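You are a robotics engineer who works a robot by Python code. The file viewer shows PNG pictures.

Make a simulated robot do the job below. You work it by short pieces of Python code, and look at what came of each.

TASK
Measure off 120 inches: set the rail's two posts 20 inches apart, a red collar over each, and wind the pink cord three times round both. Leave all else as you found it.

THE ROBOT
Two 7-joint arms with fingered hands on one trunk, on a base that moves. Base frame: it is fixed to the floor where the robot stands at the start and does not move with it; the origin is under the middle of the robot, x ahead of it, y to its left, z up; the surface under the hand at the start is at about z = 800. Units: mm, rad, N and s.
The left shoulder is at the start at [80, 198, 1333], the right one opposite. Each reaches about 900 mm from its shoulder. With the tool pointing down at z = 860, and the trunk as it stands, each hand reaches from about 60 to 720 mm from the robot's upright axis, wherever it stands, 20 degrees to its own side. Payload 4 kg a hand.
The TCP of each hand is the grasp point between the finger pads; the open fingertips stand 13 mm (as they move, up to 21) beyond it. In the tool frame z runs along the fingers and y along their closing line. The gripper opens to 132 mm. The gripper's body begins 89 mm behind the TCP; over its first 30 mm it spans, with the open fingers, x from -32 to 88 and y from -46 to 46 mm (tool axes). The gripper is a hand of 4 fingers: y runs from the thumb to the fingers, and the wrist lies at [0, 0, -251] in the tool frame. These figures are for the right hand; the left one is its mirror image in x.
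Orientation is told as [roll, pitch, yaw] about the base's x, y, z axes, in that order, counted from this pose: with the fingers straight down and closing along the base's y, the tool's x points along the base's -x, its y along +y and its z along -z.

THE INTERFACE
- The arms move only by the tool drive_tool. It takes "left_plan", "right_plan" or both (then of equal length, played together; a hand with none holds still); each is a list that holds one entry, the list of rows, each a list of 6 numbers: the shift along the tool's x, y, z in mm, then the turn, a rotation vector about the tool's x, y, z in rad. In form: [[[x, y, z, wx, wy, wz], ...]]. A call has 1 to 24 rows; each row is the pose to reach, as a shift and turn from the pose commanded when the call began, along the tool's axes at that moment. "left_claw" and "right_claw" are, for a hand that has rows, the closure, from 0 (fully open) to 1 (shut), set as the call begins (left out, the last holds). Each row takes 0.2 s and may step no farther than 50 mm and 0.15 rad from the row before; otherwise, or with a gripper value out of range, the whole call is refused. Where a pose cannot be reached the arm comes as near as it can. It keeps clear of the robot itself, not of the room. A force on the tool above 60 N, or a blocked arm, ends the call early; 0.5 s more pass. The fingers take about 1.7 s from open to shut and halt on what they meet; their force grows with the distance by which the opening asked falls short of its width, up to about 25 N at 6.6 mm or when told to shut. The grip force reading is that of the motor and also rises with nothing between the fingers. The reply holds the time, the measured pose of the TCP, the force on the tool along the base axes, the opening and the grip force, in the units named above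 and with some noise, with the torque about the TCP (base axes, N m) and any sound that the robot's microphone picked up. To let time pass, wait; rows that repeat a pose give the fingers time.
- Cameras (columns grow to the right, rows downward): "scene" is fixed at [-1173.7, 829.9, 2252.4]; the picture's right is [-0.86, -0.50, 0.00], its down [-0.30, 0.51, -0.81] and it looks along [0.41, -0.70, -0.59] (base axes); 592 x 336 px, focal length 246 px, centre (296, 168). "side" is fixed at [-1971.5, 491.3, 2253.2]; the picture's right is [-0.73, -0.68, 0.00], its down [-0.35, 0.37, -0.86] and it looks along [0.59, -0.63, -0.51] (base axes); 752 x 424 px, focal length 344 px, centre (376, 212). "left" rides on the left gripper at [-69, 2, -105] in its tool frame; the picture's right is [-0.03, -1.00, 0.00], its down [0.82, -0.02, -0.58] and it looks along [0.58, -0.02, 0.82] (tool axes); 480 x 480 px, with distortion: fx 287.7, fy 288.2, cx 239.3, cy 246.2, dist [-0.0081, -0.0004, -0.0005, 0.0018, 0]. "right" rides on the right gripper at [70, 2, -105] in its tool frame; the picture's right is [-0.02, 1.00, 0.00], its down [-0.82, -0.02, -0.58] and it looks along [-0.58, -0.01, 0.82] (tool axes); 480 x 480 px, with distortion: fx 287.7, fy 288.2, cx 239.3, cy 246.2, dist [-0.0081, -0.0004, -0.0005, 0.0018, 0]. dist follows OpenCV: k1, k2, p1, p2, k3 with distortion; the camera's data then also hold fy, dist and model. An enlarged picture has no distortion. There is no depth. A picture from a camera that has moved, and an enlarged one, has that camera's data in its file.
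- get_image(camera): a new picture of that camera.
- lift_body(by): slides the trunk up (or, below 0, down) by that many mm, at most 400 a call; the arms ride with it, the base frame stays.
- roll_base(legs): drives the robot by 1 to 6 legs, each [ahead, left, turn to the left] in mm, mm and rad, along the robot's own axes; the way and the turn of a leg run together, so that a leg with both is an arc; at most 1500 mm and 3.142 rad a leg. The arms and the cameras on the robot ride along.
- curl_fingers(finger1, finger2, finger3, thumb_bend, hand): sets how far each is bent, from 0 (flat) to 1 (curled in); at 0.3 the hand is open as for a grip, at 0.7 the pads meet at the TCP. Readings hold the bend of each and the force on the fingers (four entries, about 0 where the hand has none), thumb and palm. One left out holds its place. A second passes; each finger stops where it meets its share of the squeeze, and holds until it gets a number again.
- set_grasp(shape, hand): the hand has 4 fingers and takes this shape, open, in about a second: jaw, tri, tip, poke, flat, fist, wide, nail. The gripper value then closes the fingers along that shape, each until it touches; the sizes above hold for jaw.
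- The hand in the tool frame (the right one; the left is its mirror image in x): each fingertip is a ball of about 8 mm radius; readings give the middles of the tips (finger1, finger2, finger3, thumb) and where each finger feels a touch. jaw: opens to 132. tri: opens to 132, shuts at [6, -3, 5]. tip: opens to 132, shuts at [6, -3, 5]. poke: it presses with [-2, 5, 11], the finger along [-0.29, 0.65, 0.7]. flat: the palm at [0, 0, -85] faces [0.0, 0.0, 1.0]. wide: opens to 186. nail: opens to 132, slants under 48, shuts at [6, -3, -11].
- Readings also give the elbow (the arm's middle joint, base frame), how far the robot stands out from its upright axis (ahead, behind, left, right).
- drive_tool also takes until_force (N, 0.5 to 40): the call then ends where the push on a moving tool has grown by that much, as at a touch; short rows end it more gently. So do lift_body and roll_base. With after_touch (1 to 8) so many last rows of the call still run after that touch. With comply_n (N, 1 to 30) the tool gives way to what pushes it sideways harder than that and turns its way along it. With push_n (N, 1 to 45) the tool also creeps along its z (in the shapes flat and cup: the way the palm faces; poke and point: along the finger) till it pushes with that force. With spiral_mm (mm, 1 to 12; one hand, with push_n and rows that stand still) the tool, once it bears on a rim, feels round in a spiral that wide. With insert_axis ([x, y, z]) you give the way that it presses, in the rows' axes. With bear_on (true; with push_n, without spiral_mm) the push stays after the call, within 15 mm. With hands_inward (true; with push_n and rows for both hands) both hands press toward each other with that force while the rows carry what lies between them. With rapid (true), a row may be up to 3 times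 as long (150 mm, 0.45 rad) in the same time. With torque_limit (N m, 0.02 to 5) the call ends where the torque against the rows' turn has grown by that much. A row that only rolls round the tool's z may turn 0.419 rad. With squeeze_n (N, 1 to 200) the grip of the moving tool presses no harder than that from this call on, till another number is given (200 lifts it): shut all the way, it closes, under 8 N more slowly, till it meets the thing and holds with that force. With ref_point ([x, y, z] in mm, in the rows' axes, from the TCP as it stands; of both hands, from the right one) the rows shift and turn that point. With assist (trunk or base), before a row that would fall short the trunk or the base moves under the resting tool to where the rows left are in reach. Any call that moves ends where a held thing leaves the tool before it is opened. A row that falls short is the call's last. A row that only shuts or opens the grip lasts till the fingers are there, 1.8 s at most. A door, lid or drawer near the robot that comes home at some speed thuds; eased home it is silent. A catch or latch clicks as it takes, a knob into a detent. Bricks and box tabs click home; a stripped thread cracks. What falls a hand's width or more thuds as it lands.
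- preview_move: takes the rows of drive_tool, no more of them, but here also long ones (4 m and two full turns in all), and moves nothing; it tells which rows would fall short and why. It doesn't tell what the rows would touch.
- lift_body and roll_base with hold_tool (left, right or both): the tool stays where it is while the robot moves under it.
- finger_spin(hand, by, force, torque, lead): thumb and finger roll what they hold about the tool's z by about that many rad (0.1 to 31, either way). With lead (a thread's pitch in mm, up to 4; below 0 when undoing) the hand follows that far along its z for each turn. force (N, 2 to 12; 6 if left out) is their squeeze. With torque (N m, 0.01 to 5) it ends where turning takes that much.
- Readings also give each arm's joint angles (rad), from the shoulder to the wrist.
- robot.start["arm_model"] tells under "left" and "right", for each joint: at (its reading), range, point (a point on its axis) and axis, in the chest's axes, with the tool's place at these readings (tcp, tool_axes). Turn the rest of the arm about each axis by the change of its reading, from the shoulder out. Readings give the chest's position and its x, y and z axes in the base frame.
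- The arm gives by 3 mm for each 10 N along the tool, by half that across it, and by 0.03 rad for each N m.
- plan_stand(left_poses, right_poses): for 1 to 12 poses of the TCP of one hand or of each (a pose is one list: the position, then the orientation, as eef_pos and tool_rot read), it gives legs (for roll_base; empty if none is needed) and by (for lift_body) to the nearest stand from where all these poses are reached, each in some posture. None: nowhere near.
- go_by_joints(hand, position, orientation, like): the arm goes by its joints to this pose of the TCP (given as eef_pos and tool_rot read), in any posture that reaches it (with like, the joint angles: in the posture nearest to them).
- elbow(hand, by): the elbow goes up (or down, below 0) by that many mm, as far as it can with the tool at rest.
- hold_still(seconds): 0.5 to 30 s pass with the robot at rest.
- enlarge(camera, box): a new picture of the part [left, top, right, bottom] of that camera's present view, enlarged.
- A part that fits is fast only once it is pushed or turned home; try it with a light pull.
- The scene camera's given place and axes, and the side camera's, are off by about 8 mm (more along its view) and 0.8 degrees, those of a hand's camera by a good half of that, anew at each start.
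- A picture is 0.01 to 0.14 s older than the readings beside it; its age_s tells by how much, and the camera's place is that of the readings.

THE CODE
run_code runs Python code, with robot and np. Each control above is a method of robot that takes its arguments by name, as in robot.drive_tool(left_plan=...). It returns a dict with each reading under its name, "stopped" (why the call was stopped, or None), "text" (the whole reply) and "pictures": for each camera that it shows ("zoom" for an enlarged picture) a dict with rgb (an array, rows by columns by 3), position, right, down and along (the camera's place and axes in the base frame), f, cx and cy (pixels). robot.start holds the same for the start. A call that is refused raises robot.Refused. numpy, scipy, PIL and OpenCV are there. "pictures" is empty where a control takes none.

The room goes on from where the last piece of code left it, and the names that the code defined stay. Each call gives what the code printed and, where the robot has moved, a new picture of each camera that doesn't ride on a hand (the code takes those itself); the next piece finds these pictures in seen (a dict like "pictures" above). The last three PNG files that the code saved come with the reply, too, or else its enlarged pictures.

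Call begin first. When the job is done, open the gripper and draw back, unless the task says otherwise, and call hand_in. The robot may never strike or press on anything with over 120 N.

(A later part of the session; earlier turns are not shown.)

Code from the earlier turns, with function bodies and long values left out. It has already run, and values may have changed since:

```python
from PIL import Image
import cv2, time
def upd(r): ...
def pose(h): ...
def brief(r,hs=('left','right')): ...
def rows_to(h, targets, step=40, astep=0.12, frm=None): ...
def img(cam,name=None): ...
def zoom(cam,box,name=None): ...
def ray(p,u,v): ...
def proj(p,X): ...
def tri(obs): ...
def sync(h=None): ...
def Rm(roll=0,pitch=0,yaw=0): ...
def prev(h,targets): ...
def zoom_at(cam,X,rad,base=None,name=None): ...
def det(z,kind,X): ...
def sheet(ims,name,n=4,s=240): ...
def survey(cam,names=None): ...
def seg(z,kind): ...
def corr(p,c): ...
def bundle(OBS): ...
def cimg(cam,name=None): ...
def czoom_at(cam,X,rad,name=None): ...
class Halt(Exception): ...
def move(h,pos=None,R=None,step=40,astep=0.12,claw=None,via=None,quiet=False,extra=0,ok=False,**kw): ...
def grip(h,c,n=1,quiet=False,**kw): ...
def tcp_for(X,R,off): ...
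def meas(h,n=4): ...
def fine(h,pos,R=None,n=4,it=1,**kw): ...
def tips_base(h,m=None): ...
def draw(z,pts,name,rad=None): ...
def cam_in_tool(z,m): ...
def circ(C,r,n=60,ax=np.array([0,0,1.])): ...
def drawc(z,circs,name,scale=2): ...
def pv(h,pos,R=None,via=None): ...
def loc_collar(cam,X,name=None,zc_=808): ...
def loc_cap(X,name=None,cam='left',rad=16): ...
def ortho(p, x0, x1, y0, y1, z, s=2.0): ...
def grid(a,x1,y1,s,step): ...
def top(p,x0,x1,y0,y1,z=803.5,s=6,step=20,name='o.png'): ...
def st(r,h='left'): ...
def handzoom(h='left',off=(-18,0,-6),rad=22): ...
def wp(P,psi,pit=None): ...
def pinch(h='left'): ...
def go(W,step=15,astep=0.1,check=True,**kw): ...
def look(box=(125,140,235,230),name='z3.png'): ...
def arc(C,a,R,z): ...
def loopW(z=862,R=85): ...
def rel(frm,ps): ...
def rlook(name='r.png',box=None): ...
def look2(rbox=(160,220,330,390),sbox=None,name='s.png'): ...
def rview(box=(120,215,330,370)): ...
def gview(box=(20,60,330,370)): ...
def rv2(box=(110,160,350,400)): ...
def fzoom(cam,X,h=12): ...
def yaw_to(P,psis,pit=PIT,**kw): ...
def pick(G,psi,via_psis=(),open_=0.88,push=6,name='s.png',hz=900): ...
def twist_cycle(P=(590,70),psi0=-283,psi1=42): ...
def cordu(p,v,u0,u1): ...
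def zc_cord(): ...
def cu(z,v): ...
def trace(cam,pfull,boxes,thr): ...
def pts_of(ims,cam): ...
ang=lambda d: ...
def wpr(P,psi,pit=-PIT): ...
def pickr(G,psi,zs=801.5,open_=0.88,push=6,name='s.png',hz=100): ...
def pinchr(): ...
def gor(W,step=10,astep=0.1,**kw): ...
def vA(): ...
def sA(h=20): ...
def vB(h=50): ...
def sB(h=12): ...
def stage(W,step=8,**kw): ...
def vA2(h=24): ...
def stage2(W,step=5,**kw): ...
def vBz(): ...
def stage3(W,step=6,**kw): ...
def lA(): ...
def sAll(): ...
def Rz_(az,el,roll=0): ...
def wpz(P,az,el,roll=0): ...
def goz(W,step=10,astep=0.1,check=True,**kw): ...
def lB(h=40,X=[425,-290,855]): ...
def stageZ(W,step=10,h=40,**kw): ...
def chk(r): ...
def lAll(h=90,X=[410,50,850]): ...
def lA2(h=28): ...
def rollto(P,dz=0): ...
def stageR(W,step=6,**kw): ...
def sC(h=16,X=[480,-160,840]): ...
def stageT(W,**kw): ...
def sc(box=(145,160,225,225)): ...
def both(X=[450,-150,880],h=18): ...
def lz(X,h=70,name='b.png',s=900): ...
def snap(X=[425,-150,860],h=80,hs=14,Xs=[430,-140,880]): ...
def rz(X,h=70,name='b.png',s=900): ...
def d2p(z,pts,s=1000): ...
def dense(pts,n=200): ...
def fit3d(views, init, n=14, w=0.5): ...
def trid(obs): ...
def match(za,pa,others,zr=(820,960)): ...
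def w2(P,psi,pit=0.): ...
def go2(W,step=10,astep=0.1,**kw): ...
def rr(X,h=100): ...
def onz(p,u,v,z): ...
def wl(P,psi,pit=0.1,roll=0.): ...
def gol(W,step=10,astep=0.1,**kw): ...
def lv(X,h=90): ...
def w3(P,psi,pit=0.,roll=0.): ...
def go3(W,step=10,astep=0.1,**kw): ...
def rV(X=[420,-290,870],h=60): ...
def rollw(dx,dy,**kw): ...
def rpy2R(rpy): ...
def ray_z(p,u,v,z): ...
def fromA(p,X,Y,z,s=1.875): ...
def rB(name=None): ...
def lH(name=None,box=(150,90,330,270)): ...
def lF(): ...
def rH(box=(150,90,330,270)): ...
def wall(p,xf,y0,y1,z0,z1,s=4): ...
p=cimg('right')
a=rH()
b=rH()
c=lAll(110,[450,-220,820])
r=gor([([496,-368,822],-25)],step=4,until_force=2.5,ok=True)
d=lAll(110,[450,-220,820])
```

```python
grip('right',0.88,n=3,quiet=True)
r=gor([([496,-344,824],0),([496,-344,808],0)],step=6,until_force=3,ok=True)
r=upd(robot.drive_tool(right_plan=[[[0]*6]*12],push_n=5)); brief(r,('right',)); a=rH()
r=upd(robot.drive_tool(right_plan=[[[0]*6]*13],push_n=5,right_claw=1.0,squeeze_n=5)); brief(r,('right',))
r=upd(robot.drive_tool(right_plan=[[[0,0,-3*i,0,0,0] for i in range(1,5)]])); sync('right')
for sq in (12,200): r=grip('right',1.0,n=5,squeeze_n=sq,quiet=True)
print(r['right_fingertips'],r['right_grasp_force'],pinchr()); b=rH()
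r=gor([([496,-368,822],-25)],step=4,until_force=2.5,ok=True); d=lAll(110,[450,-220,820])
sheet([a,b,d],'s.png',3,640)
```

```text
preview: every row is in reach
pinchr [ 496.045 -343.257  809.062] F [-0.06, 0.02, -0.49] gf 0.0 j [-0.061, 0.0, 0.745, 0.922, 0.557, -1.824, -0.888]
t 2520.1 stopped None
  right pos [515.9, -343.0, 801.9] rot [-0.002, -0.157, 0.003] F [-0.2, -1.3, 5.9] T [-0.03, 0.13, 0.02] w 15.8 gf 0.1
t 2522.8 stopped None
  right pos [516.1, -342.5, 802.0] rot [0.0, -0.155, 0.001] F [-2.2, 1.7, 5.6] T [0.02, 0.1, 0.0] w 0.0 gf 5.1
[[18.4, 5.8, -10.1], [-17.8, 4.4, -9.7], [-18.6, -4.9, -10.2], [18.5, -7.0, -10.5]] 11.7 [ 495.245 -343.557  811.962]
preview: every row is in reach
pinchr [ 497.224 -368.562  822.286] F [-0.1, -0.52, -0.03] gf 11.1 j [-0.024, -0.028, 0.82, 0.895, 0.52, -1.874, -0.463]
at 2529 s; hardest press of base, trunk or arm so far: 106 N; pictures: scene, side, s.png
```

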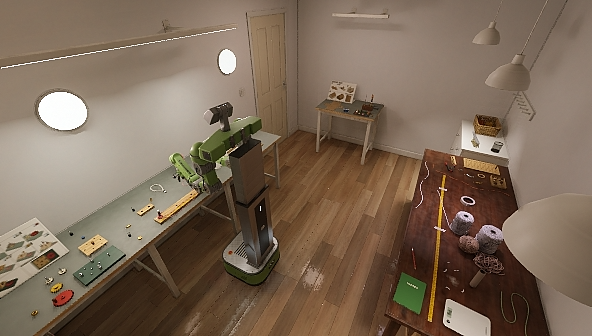

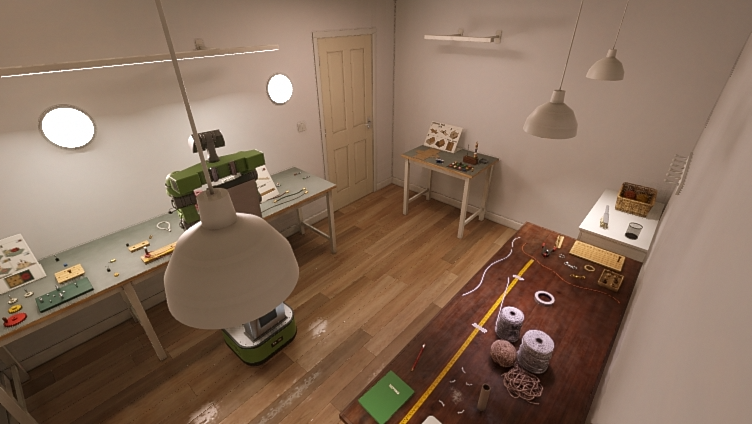

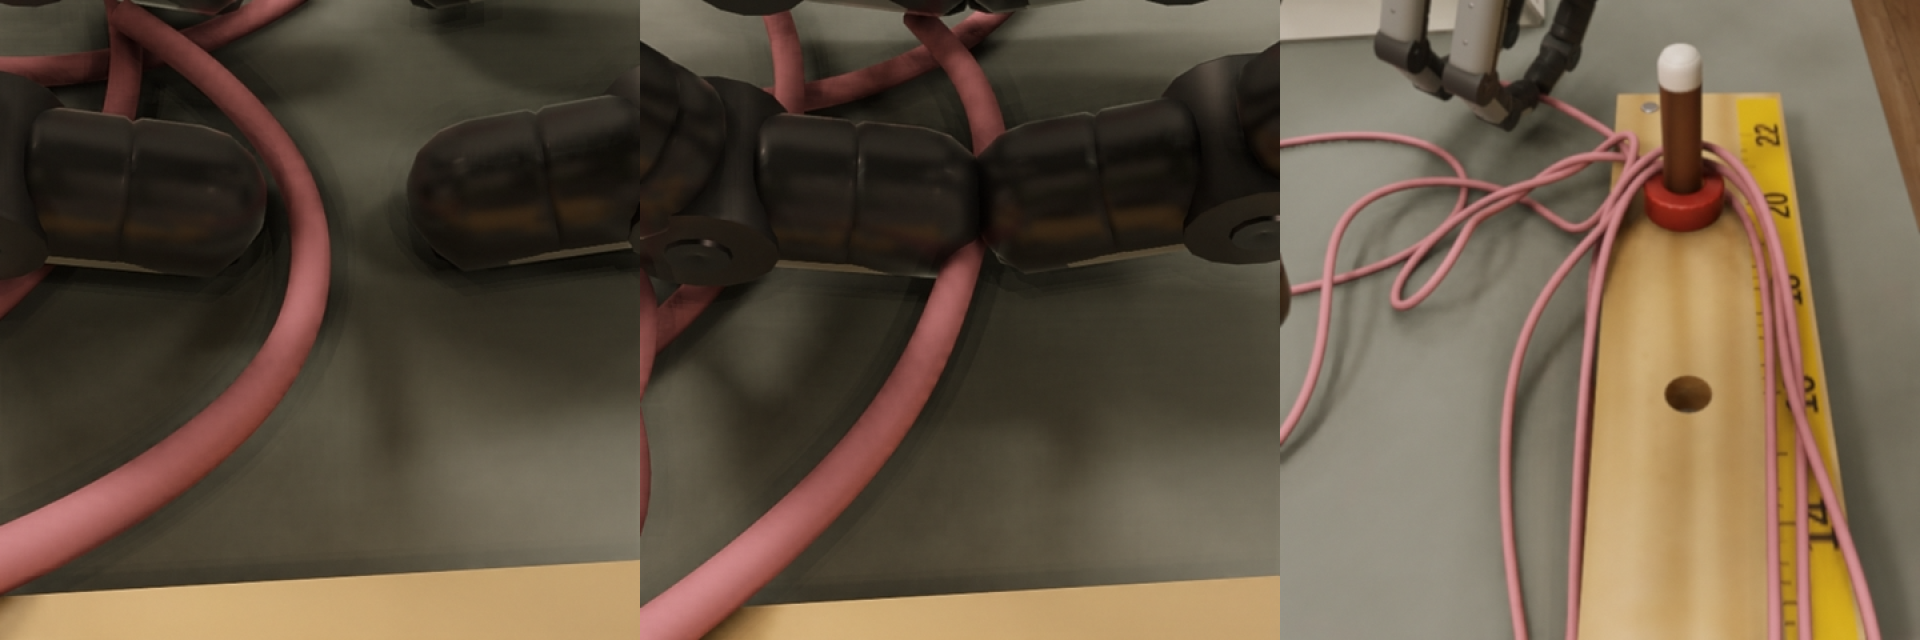

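```python
r=gor([([482,-392,828],-50)],step=4,until_force=2.5,ok=True); d=lAll(130,[450,-200,820]); chk(r)
sheet([d,sA(14)],'s.png',2,750)
```

```text
preview: every row is in reach
pinchr [ 482.265 -393.214  827.905] F [-0.29, 0.2, 0.25] gf 11.2 j [0.012, -0.096, 0.909, 0.883, 0.506, -1.948, -0.037]
[-0.185, -0.178, 1.093, 1.171, 1.426, -2.882, -1.637] [0.012, -0.096, 0.909, 0.883, 0.506, -1.948, -0.037] ['hardest press of base, trunk or arm so far: 106 N', 'stops so far: 3']
at 2531 s; hardest press of base, trunk or arm so far: 106 N; pictures: scene, side, s.png
```

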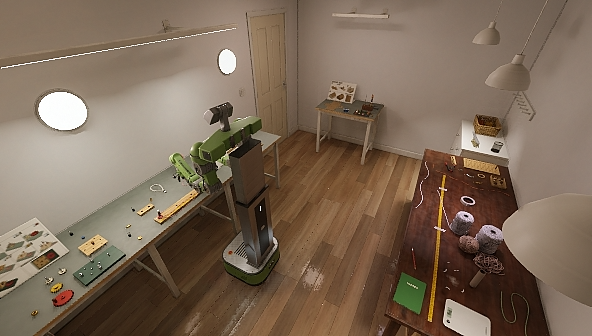

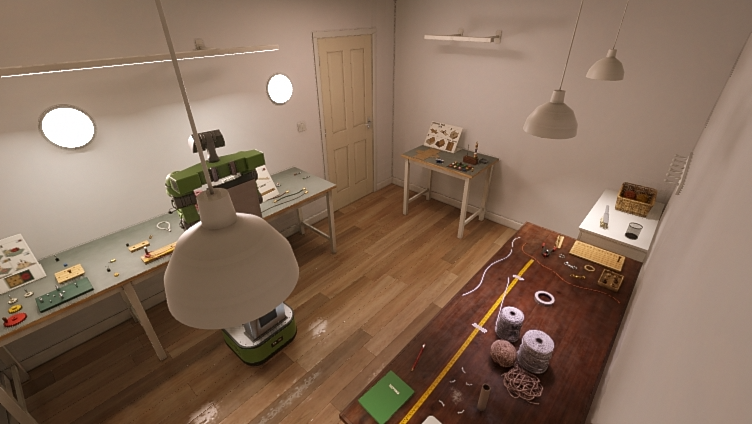

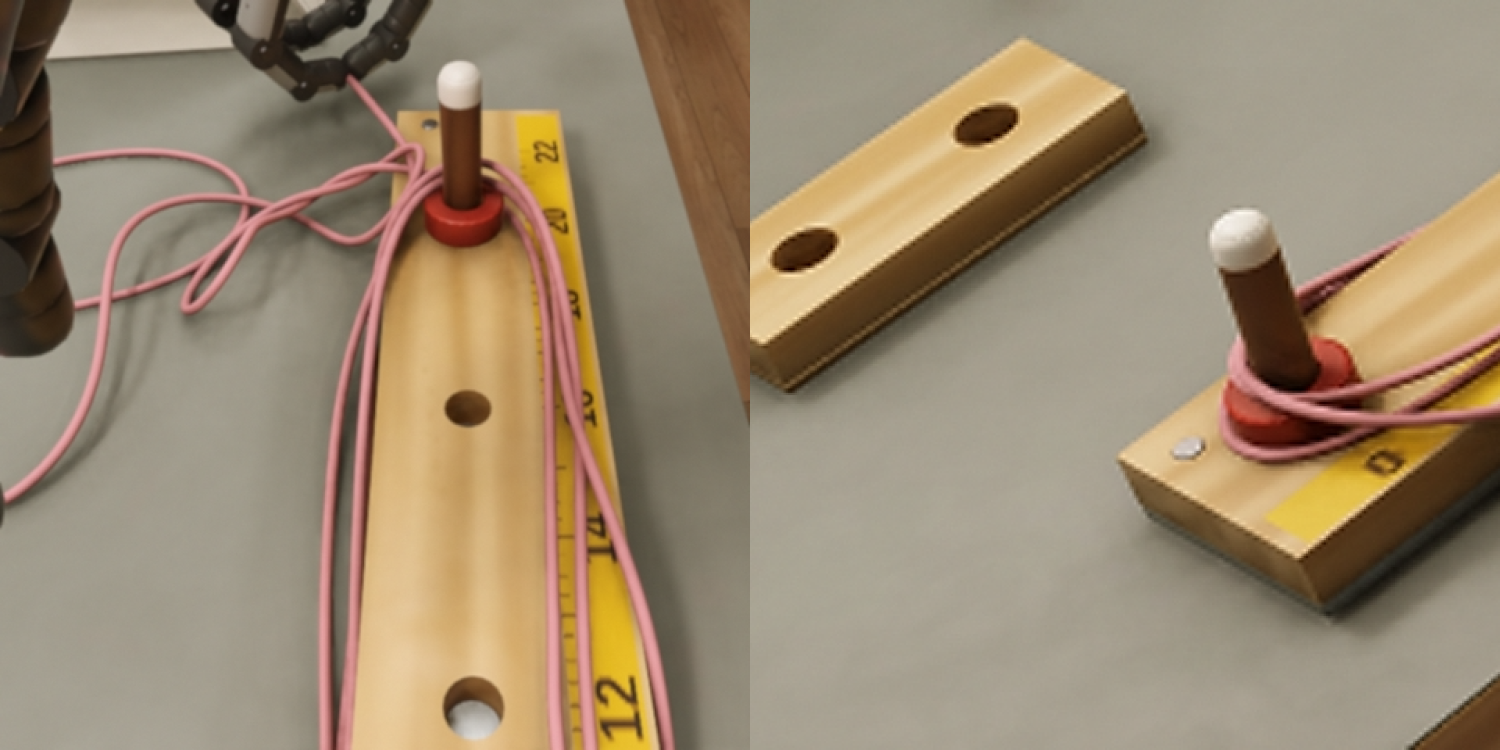

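```python
ims=[]
for c in (0.1,0.2,0.3,0.36,0.42,0.5,0.6,0.7):
    r=grip('left',c,n=3,quiet=True); print(c,r['left_grip_width'],r['left_fingertips'])
    if c in (0.2,0.36,0.5): ims.append(lF())
r=grip('left',0.1,n=6,quiet=True)
r=go([([410,-150,930],-268.5,0.0)],step=15); chk(r)
p=cimg('left'); a=top(p,340,490,-270,-100,z=826.5,s=5,name='o.png')
sheet(ims,'s.png',3,600)
```

```text
0.1 117.6 [[-18.3, 67.8, 4.5], [18.2, 67.7, 5.1], [18.5, -67.3, 4.8], [-17.7, -67.0, 5.3]]
0.2 103.1 [[-18.4, 59.8, 4.8], [18.0, 60.2, 5.0], [18.6, -60.2, 6.8], [-18.6, -60.7, 5.1]]
0.3 91.2 [[-17.8, 54.0, 5.2], [17.4, 53.8, 5.9], [17.8, -54.0, 5.4], [-18.4, -54.0, 5.9]]
0.36 83.6 [[-18.1, 49.9, 5.2], [18.0, 49.8, 6.2], [18.1, -49.9, 5.4], [-18.3, -49.6, 6.4]]
0.42 76.9 [[-18.1, 46.5, 6.2], [18.3, 45.8, 5.2], [18.0, -46.9, 5.3], [-18.5, -46.4, 6.1]]
0.5 65.9 [[-18.4, 41.1, 0.7], [18.3, 41.0, 1.5], [17.5, -39.5, 0.9], [-18.1, -41.1, 1.0]]
0.6 52.0 [[-17.5, 34.5, -6.5], [18.4, 34.0, -8.4], [18.2, -34.0, -7.4], [-17.3, -34.2, -6.5]]
0.7 40.2 [[-16.9, 28.7, -10.7], [18.3, 28.0, -11.0], [17.7, -28.7, -11.5], [-18.3, -28.7, -9.9]]
preview: every row is in reach
pinch [ 408.553 -150.518  930.481] F [0.04, 0.27, 0.19] [-0.6, 0.0, -1.0] gf 0.1 j [-0.45, -0.054, 0.895, 1.185, 1.173, -2.721, -1.545]
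[-0.45, -0.054, 0.895, 1.185, 1.173, -2.721, -1.545] [0.012, -0.096, 0.909, 0.883, 0.506, -1.946, -0.037] ['hardest press of base, trunk or arm so far: 106 N', 'stops so far: 3']
at 2547 s; hardest press of base, trunk or arm so far: 106 N; pictures: scene, side, o.png, s.png
```

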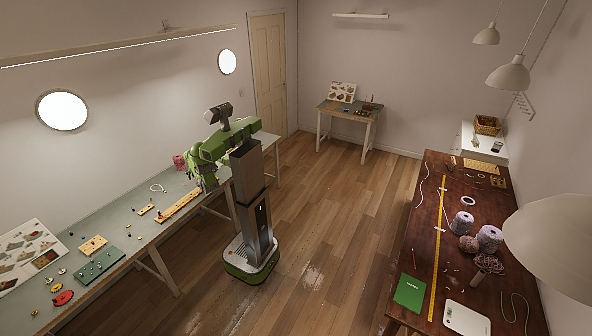

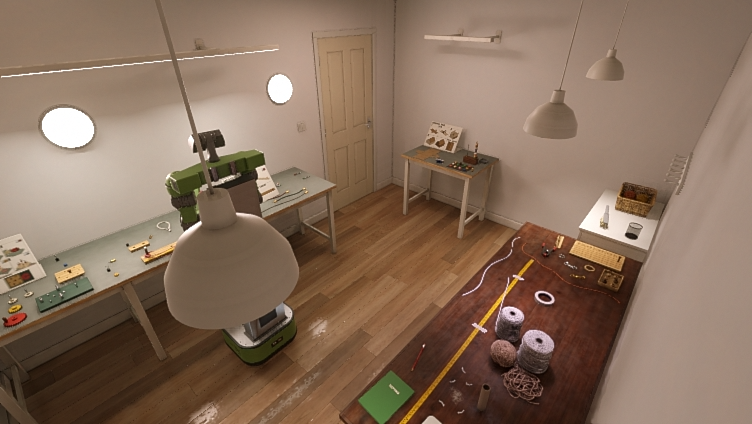

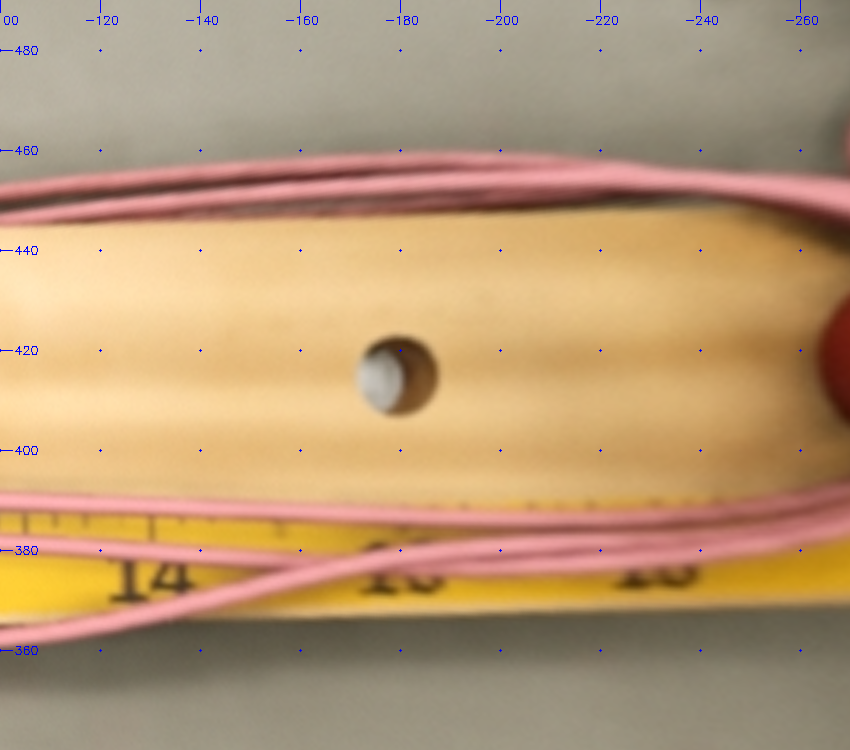

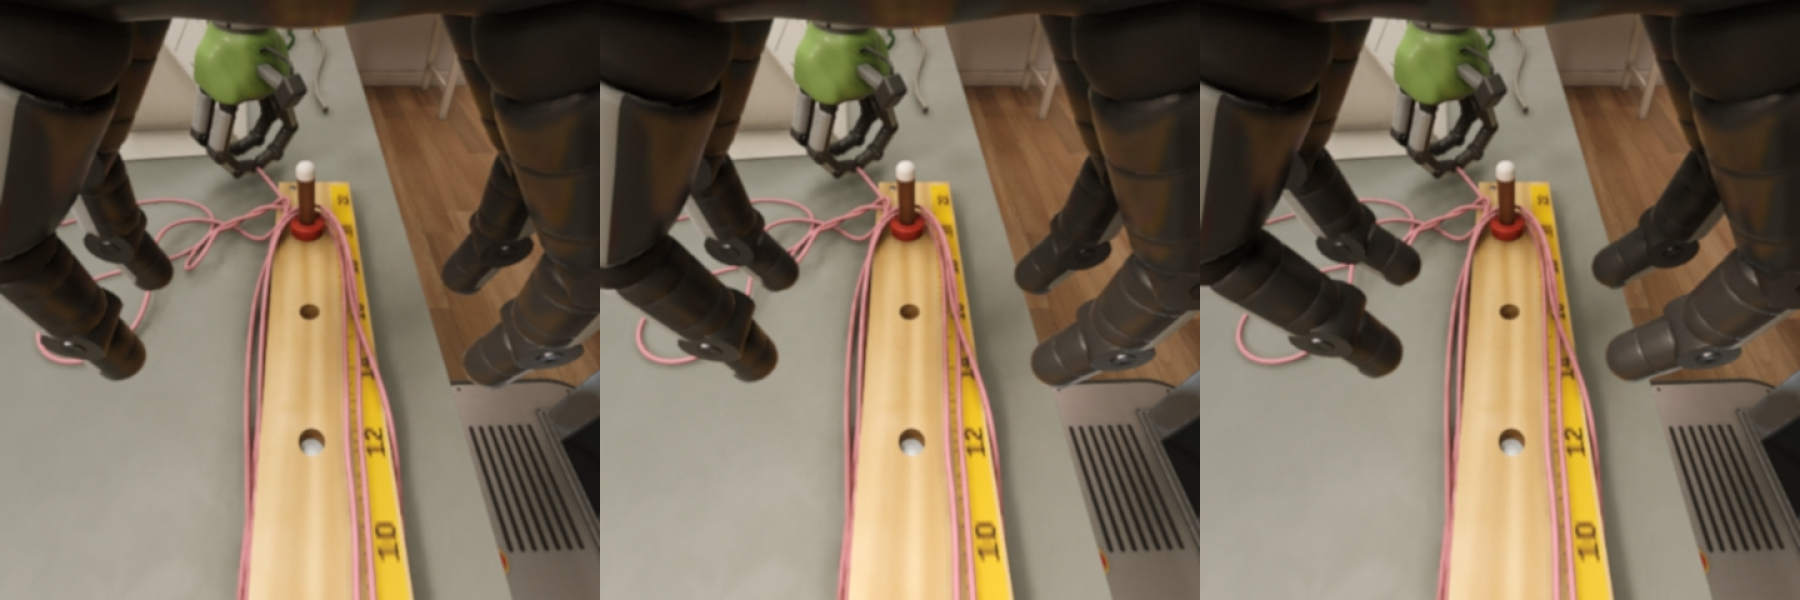

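```python
RS=Rm(0,0,np.radians(-268.5))
assert pv('left',[403,-20,817],RS,via=[([412,-205,880],RS),([412,-205,817],RS)])
r=move('left',[412,-205,817.5],RS,via=[([412,-205,880],RS)],step=8,until_force=4,extra=1); a=lF(); chk(r)
r=move('left',[409.5,-205,817],RS,step=1,claw=0.25,squeeze_n=2,extra=3,quiet=True)
r=move('left',[408,-205,817],RS,step=1,claw=0.37,squeeze_n=2,extra=8); print(r['left_fingertips'],r['left_finger forces']); b=lF()
sheet([a,b],'s.png',2,800)
```

```text
preview: every row is in reach
t 2552.2 stopped None
  left pos [410.8, -206.2, 818.3] rot [-0.002, 0.007, 1.6] F [-0.4, 0.6, -0.2] T [-0.01, 0.0, -0.01] w 118.6 gf 0.0
[-0.524, 0.117, 0.475, 1.189, 0.789, -2.213, -1.855] [0.012, -0.096, 0.909, 0.883, 0.506, -1.946, -0.037] ['hardest press of base, trunk or arm so far: 106 N', 'stops so far: 3']
t 2556.6 stopped None
  left pos [407.2, -204.9, 817.6] rot [-0.004, 0.005, 1.603] F [2.2, 0.6, 0.5] T [0.0, 0.0, 0.04] w 81.2 gf 0.4
[[-18.6, 47.0, 5.3], [17.1, 47.0, 4.8], [17.7, -50.7, 5.1], [-18.3, -51.6, 4.6]] [1.0, 0.5, 0.0, 0.0, 0.0, 0.0]
at 2557 s; hardest press of base, trunk or arm so far: 106 N; pictures: scene, side, s.png
```

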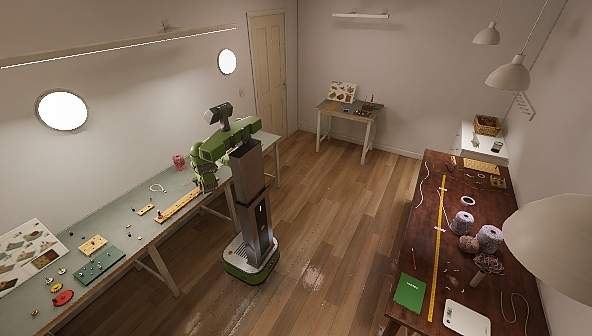

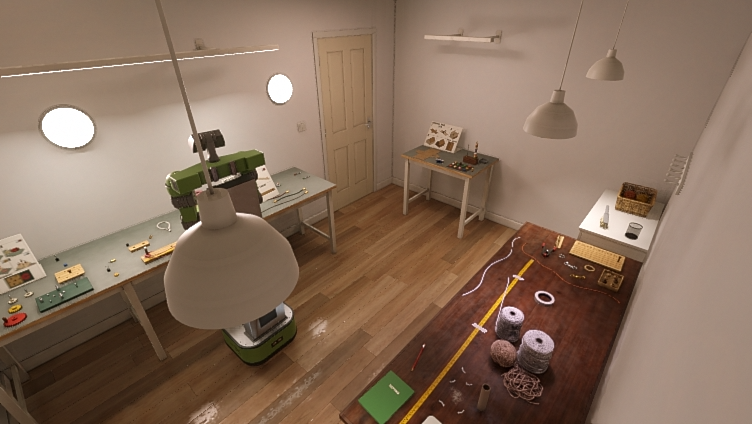

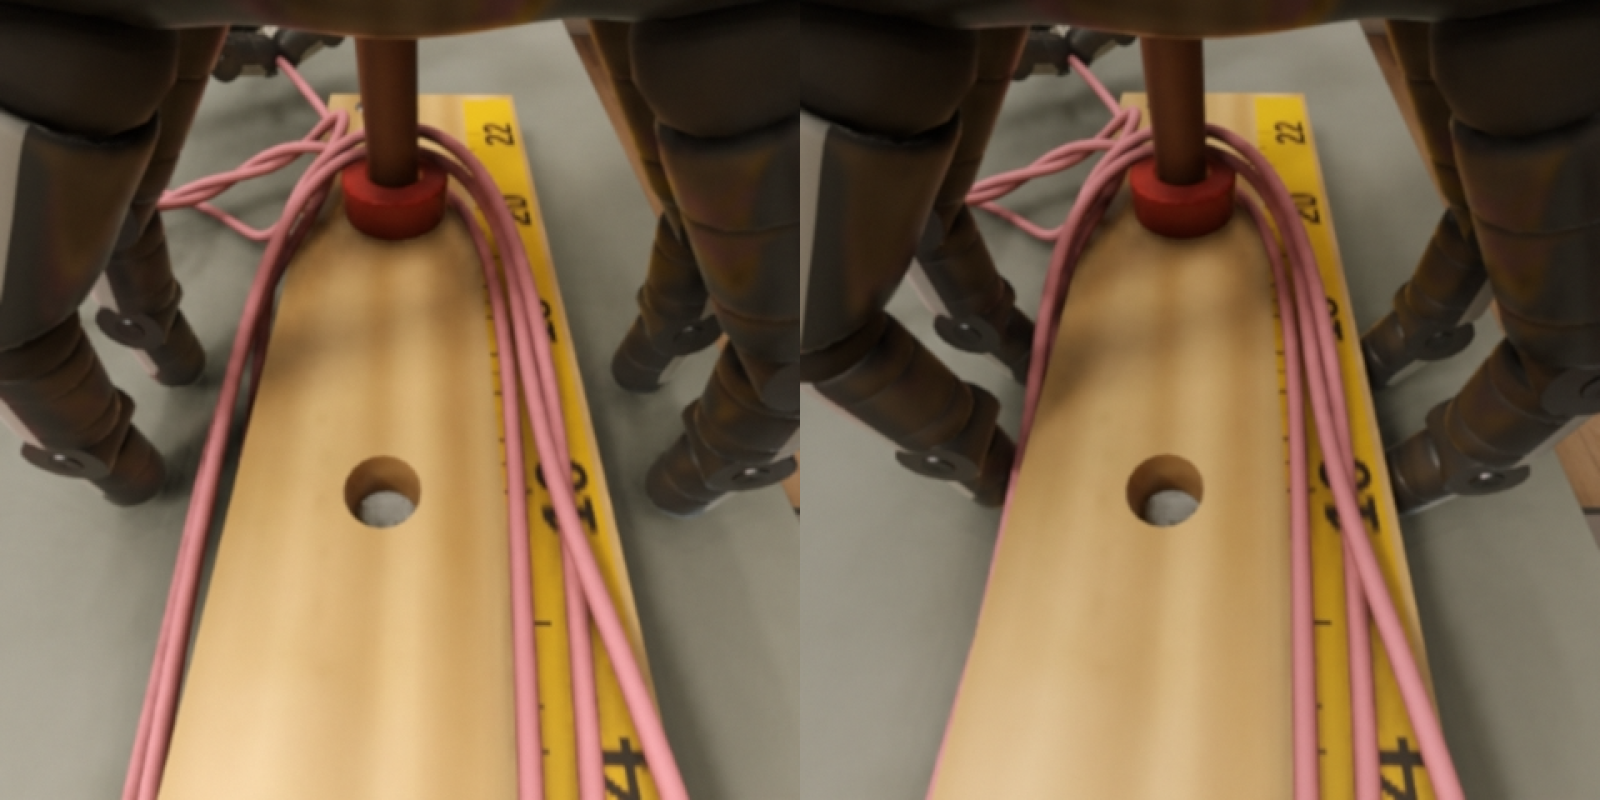

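```python
r=move('left',[408.8,-205,828],RS,step=2,extra=2,until_force=5,ok=True); print(r['left_fingertips'],r['left_finger forces']); a=lF()
b=zoom('left',[290,110,470,290])['rgb'][::-1,::-1].copy()
c=rr([450,-200,820],60)
sheet([a,b,sB(16)],'s.png',3,640)
```

```text
t 2558.4 stopped None
  left pos [406.9, -204.3, 826.8] rot [-0.002, 0.005, 1.603] F [1.2, 0.2, -1.5] T [-0.02, 0.03, 0.05] w 81.0 gf 0.7
[[-18.6, 47.0, 5.3], [17.1, 47.0, 4.8], [17.7, -50.7, 5.1], [-19.0, -48.7, 5.5]] [0.8, 0.4, 0.1, 0.0, 0.0, 0.0]
at 2558 s; hardest press of base, trunk or arm so far: 106 N; pictures: scene, side, s.png
```

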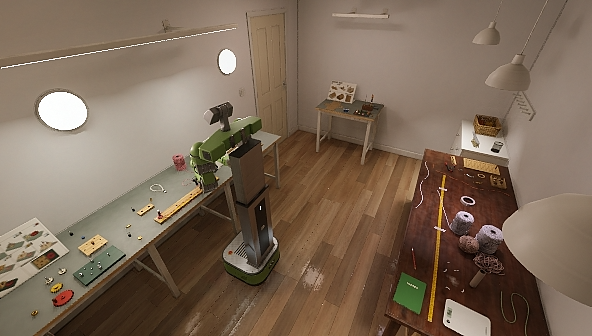

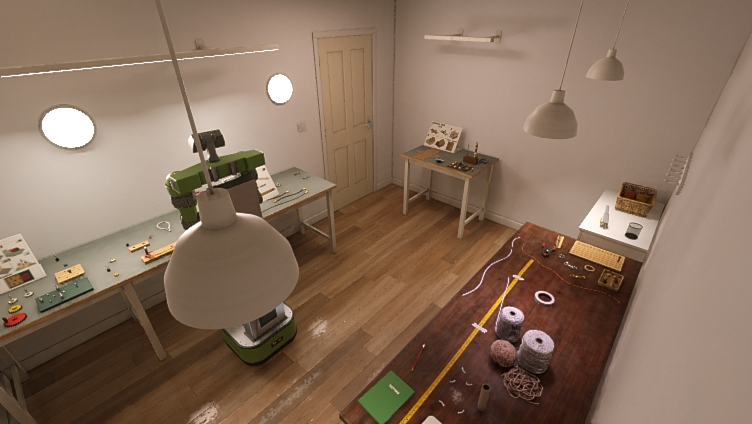

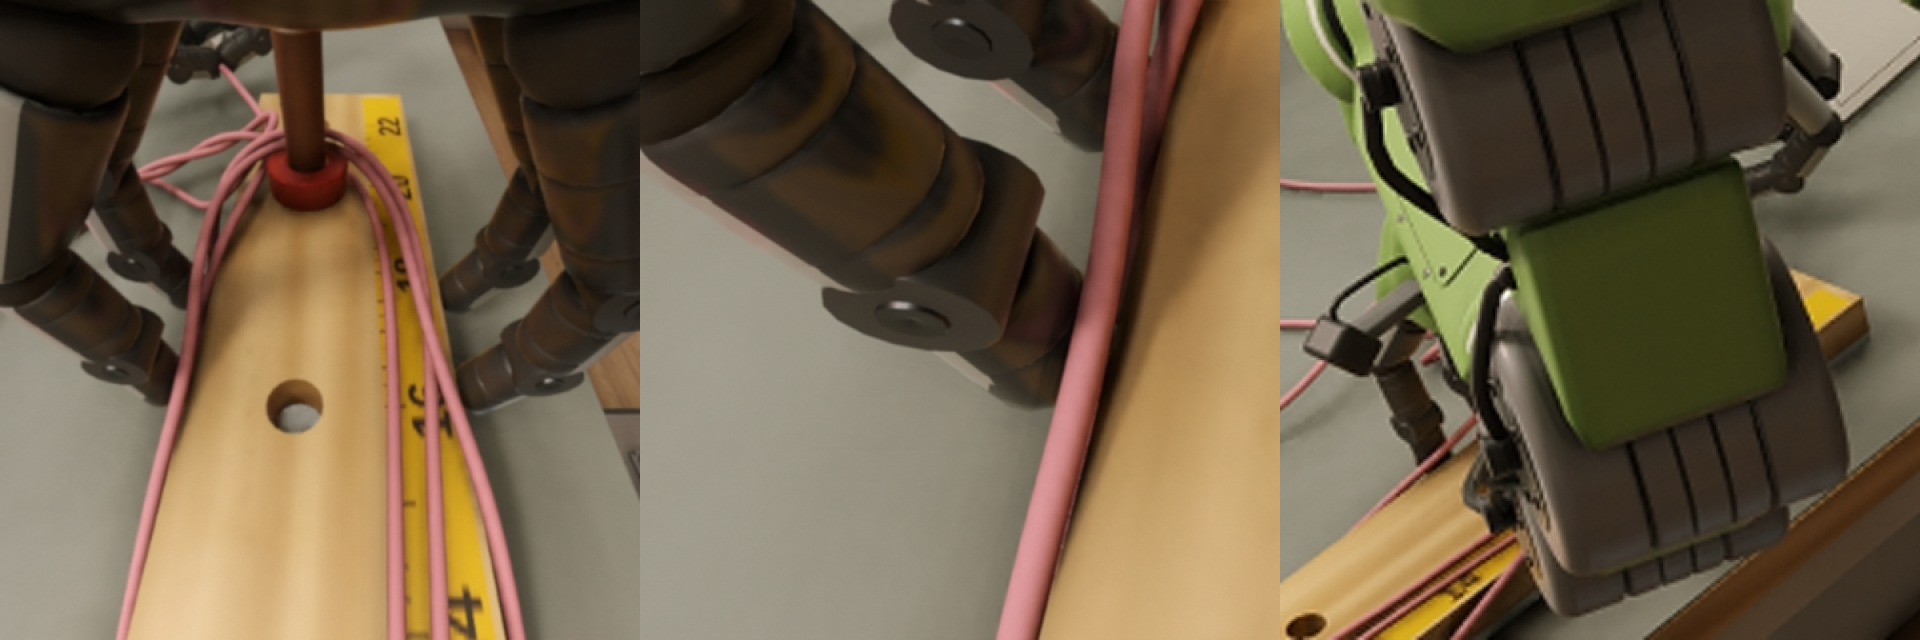

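```python
r=move('left',[408.3,-205,833],RS,step=2,extra=2,until_force=5,ok=True); print(r['left_fingertips'],r['left_finger forces']); a=lF()
b=zoom('left',[290,110,470,290])['rgb'][::-1,::-1].copy()
sheet([a,b],'s.png',2,800)
```

```text
t 2559.6 stopped None
  left pos [406.9, -205.4, 835.2] rot [-0.003, 0.006, 1.601] F [-0.9, 0.0, -0.5] T [-0.03, 0.01, 0.02] w 78.6 gf 0.5
[[-18.7, 45.4, 5.2], [17.1, 47.0, 4.8], [18.2, -47.3, 4.8], [-19.0, -48.7, 5.5]] [0.7, 0.0, 0.3, 0.0, 0.0, 0.1]
at 2560 s; hardest press of base, trunk or arm so far: 106 N; pictures: scene, side, s.png
```

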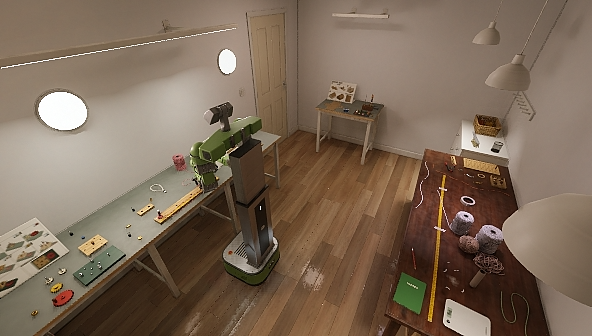

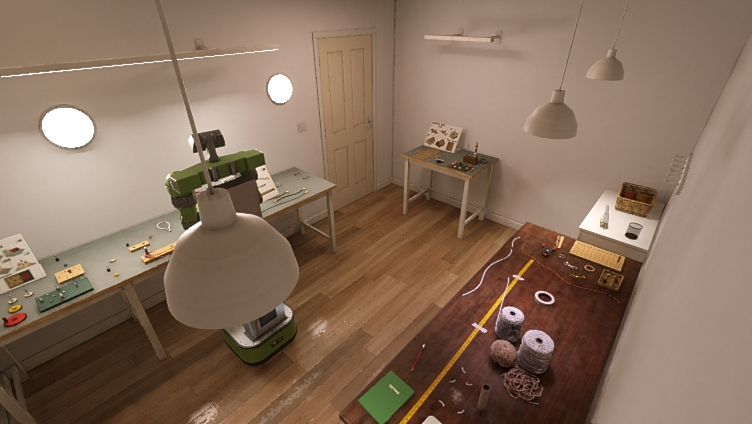

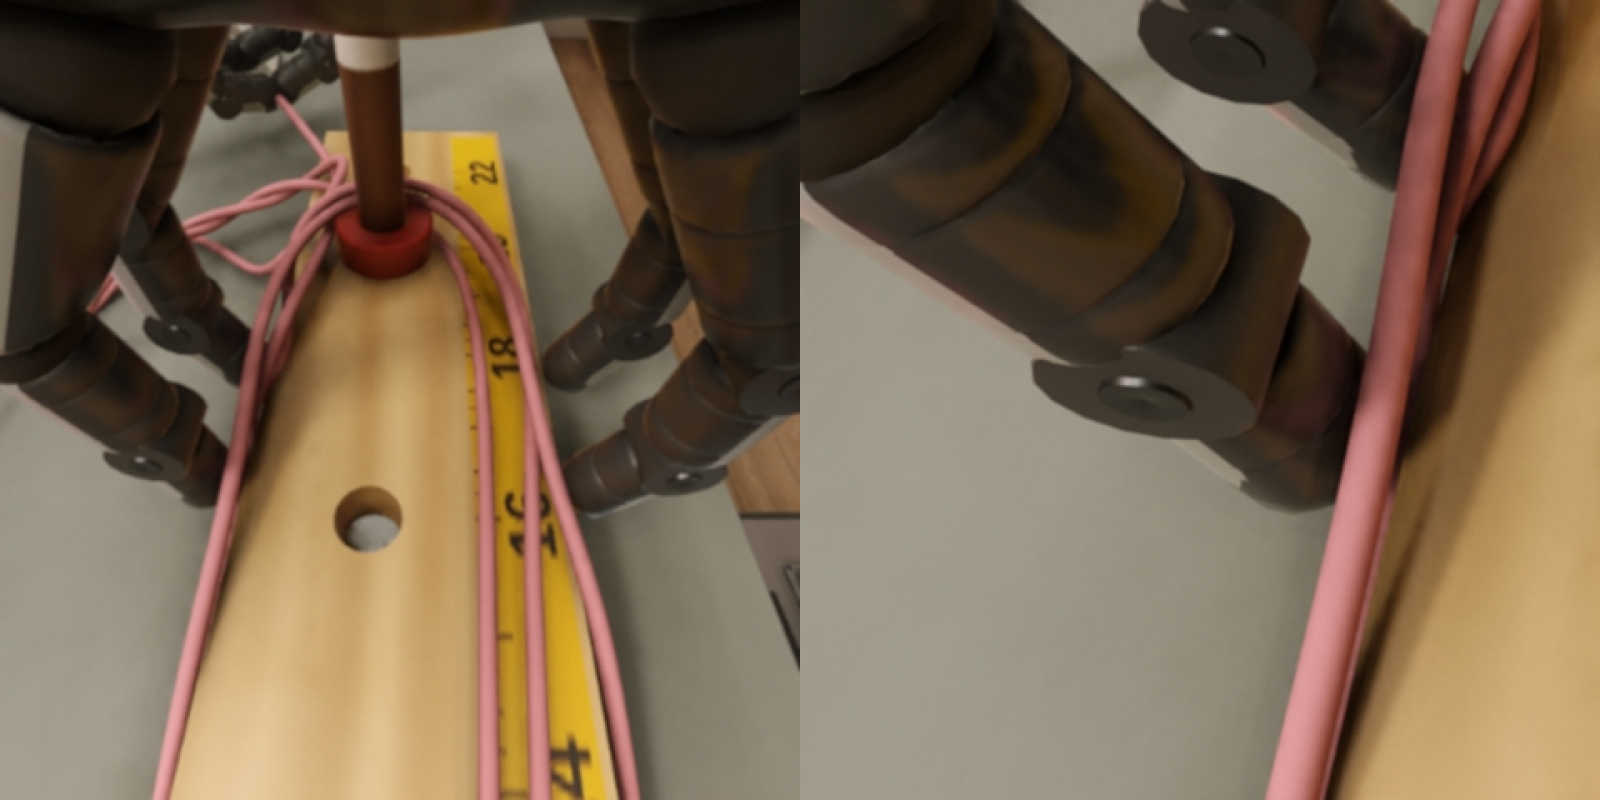

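```python
RP=Rm(0,0.35,np.radians(-268.5))
grip('left',0.18,n=4,quiet=True,squeeze_n=2)
assert pv('left',[411,-243,822.5],RP,via=[([411,-205,835],RP)])
r=move('left',[411,-243,822.5],RP,via=[([411,-205,835],RP),([411,-243,830],RP)],step=5,astep=0.06,until_force=4,extra=1); a=lF(); chk(r)
r=move('left',[409.5,-243,822.3],RP,step=1,claw=0.37,squeeze_n=2,extra=9); print(r['left_fingertips'],r['left_finger forces']); b=lF()
r=move('left',[409,-243,836],RP,step=2,extra=2,until_force=5,ok=True); print(r['left_fingertips'],r['left_finger forces']); c=lF()
d=zoom('left',[290,110,470,290])['rgb'][::-1,::-1].copy()
sheet([a,b,c,d],'s.png',2,700)
```

```text
preview: every row is in reach
t 2565.0 stopped None
  left pos [409.5, -243.3, 823.7] rot [-0.004, 0.35, 1.598] F [0.7, -1.0, -0.2] T [-0.02, 0.02, -0.03] w 107.2 gf 0.0
[-0.431, 0.044, 0.468, 1.271, 0.976, -1.991, -2.035] [0.012, -0.096, 0.909, 0.883, 0.506, -1.946, -0.037] ['hardest press of base, trunk or arm so far: 106 N', 'stops so far: 3']
t 2568.4 stopped None
  left pos [408.5, -242.8, 823.0] rot [-0.006, 0.35, 1.597] F [1.9, -0.3, 1.0] T [-0.01, -0.05, -0.03] w 82.9 gf 0.2
[[-18.7, 48.9, 4.9], [18.3, 48.4, 5.6], [18.2, -48.6, 4.5], [-19.0, -49.5, 5.8]] [0.0, 0.0, 0.0, 0.1, 0.0, 0.1]
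t 2570.4 stopped None
  left pos [409.1, -242.3, 836.9] rot [-0.006, 0.35, 1.598] F [0.7, -1.0, 0.1] T [0.01, -0.03, -0.01] w 82.5 gf 0.1
[[-18.7, 48.9, 4.9], [18.3, 48.4, 5.6], [18.2, -48.6, 4.5], [-17.7, -49.2, 4.3]] [0.1, 0.0, 0.0, 0.0, 0.0, 0.0]
at 2570 s; hardest press of base, trunk or arm so far: 106 N; pictures: scene, side, s.png
```

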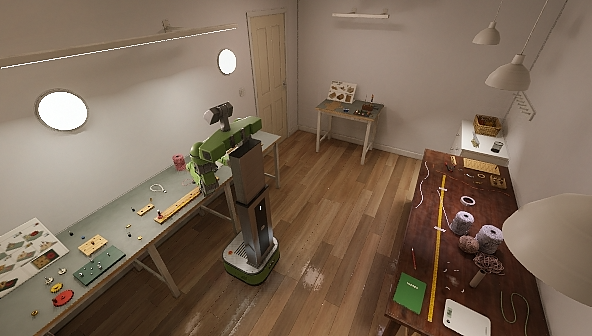

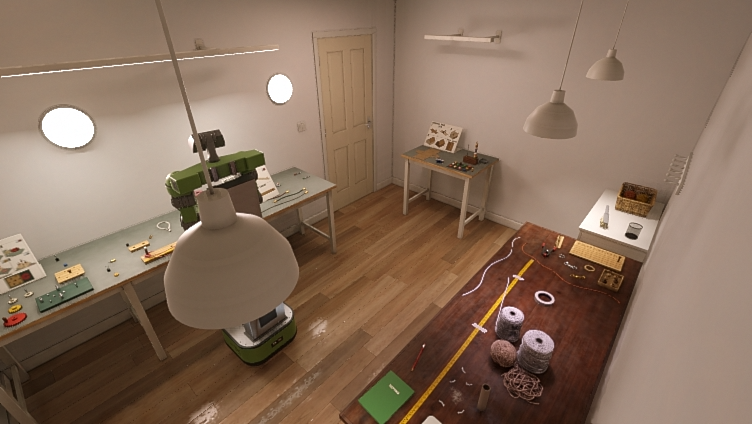

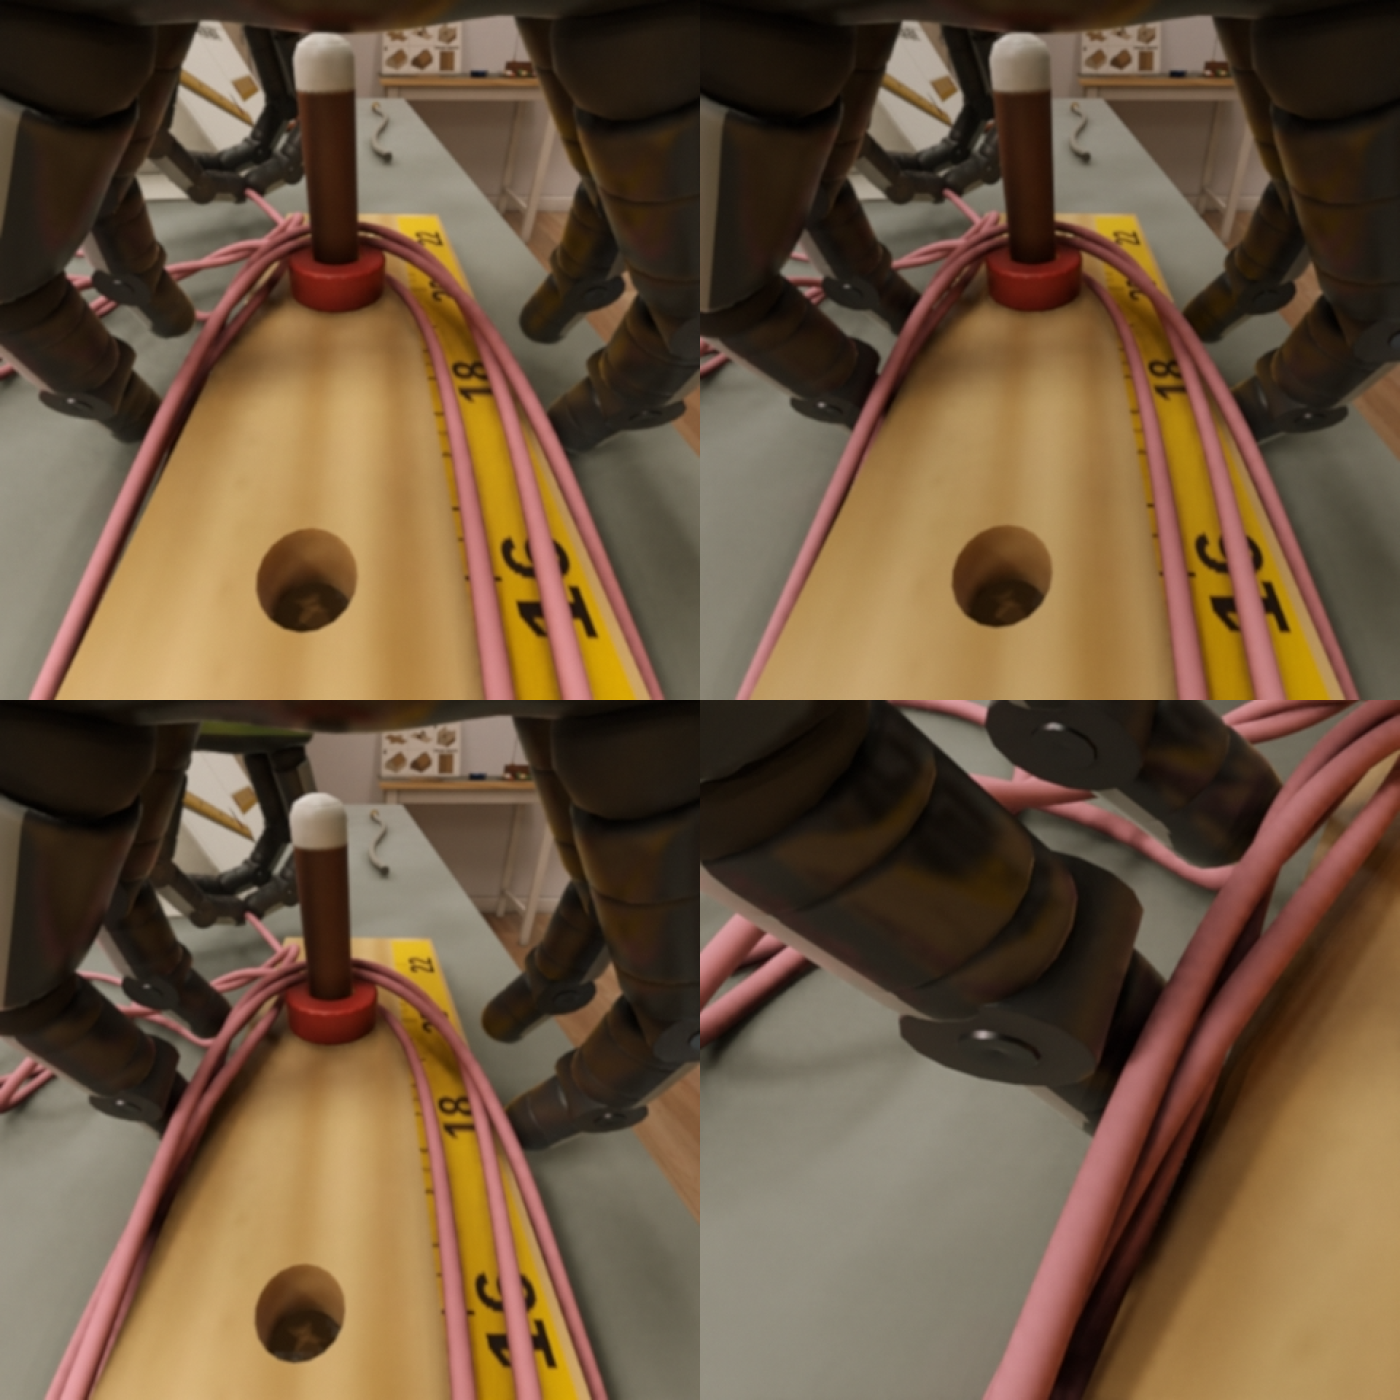

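```python
def xc(y): return 408.8-0.027*(y+243)
ims=[]
for y in (-190,-120,-45):
    r=move('left',[xc(y),y,832.5],RP,step=6,extra=1,until_force=5,ok=True); print(r['left_fingertips'],r['left_finger forces'],r['right_force']); ims.append(lF())
    if r['stopped']: break
chk(r)
sheet(ims,'s.png',3,640)
```

```text
t 2573.1 stopped None
  left pos [405.3, -191.1, 832.9] rot [-0.006, 0.35, 1.598] F [-0.4, 0.0, 0.2] T [0.01, 0.02, 0.03] w 82.5 gf 0.0
[[-18.7, 48.9, 4.9], [18.3, 48.4, 5.6], [18.2, -48.6, 4.5], [-17.7, -49.2, 4.3]] [0.1, 0.1, 0.0, 0.0, 0.0, 0.0] [0.3, -0.3, 0.3]
t 2576.4 stopped None
  left pos [404.1, -119.7, 832.7] rot [-0.006, 0.35, 1.598] F [0.6, -0.4, -0.2] T [0.0, 0.01, 0.0] w 82.6 gf 0.0
[[-18.0, 49.5, 4.9], [18.3, 48.4, 5.6], [18.2, -48.6, 4.5], [-17.7, -49.2, 4.3]] [0.1, 0.1, 0.0, 0.1, 0.0, 0.1] [-0.2, -0.1, 0.1]
t 2580.2 stopped None
  left pos [402.0, -47.0, 833.5] rot [-0.006, 0.35, 1.598] F [-0.1, -0.2, 0.5] T [0.04, 0.01, -0.01] w 82.6 gf 0.2
[[-18.0, 49.5, 4.9], [18.3, 48.4, 5.6], [18.2, -48.6, 4.5], [-17.7, -49.2, 4.3]] [0.1, 0.0, 0.0, 0.0, 0.1, 0.0] [0.5, -0.3, 1.1]
[0.051, -0.124, 0.583, 1.367, 1.211, -2.311, -2.276] [0.012, -0.096, 0.909, 0.883, 0.506, -1.946, -0.037] ['hardest press of base, trunk or arm so far: 106 N', 'stops so far: 3']
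at 2580 s; hardest press of base, trunk or arm so far: 106 N; pictures: scene, side, s.png
```

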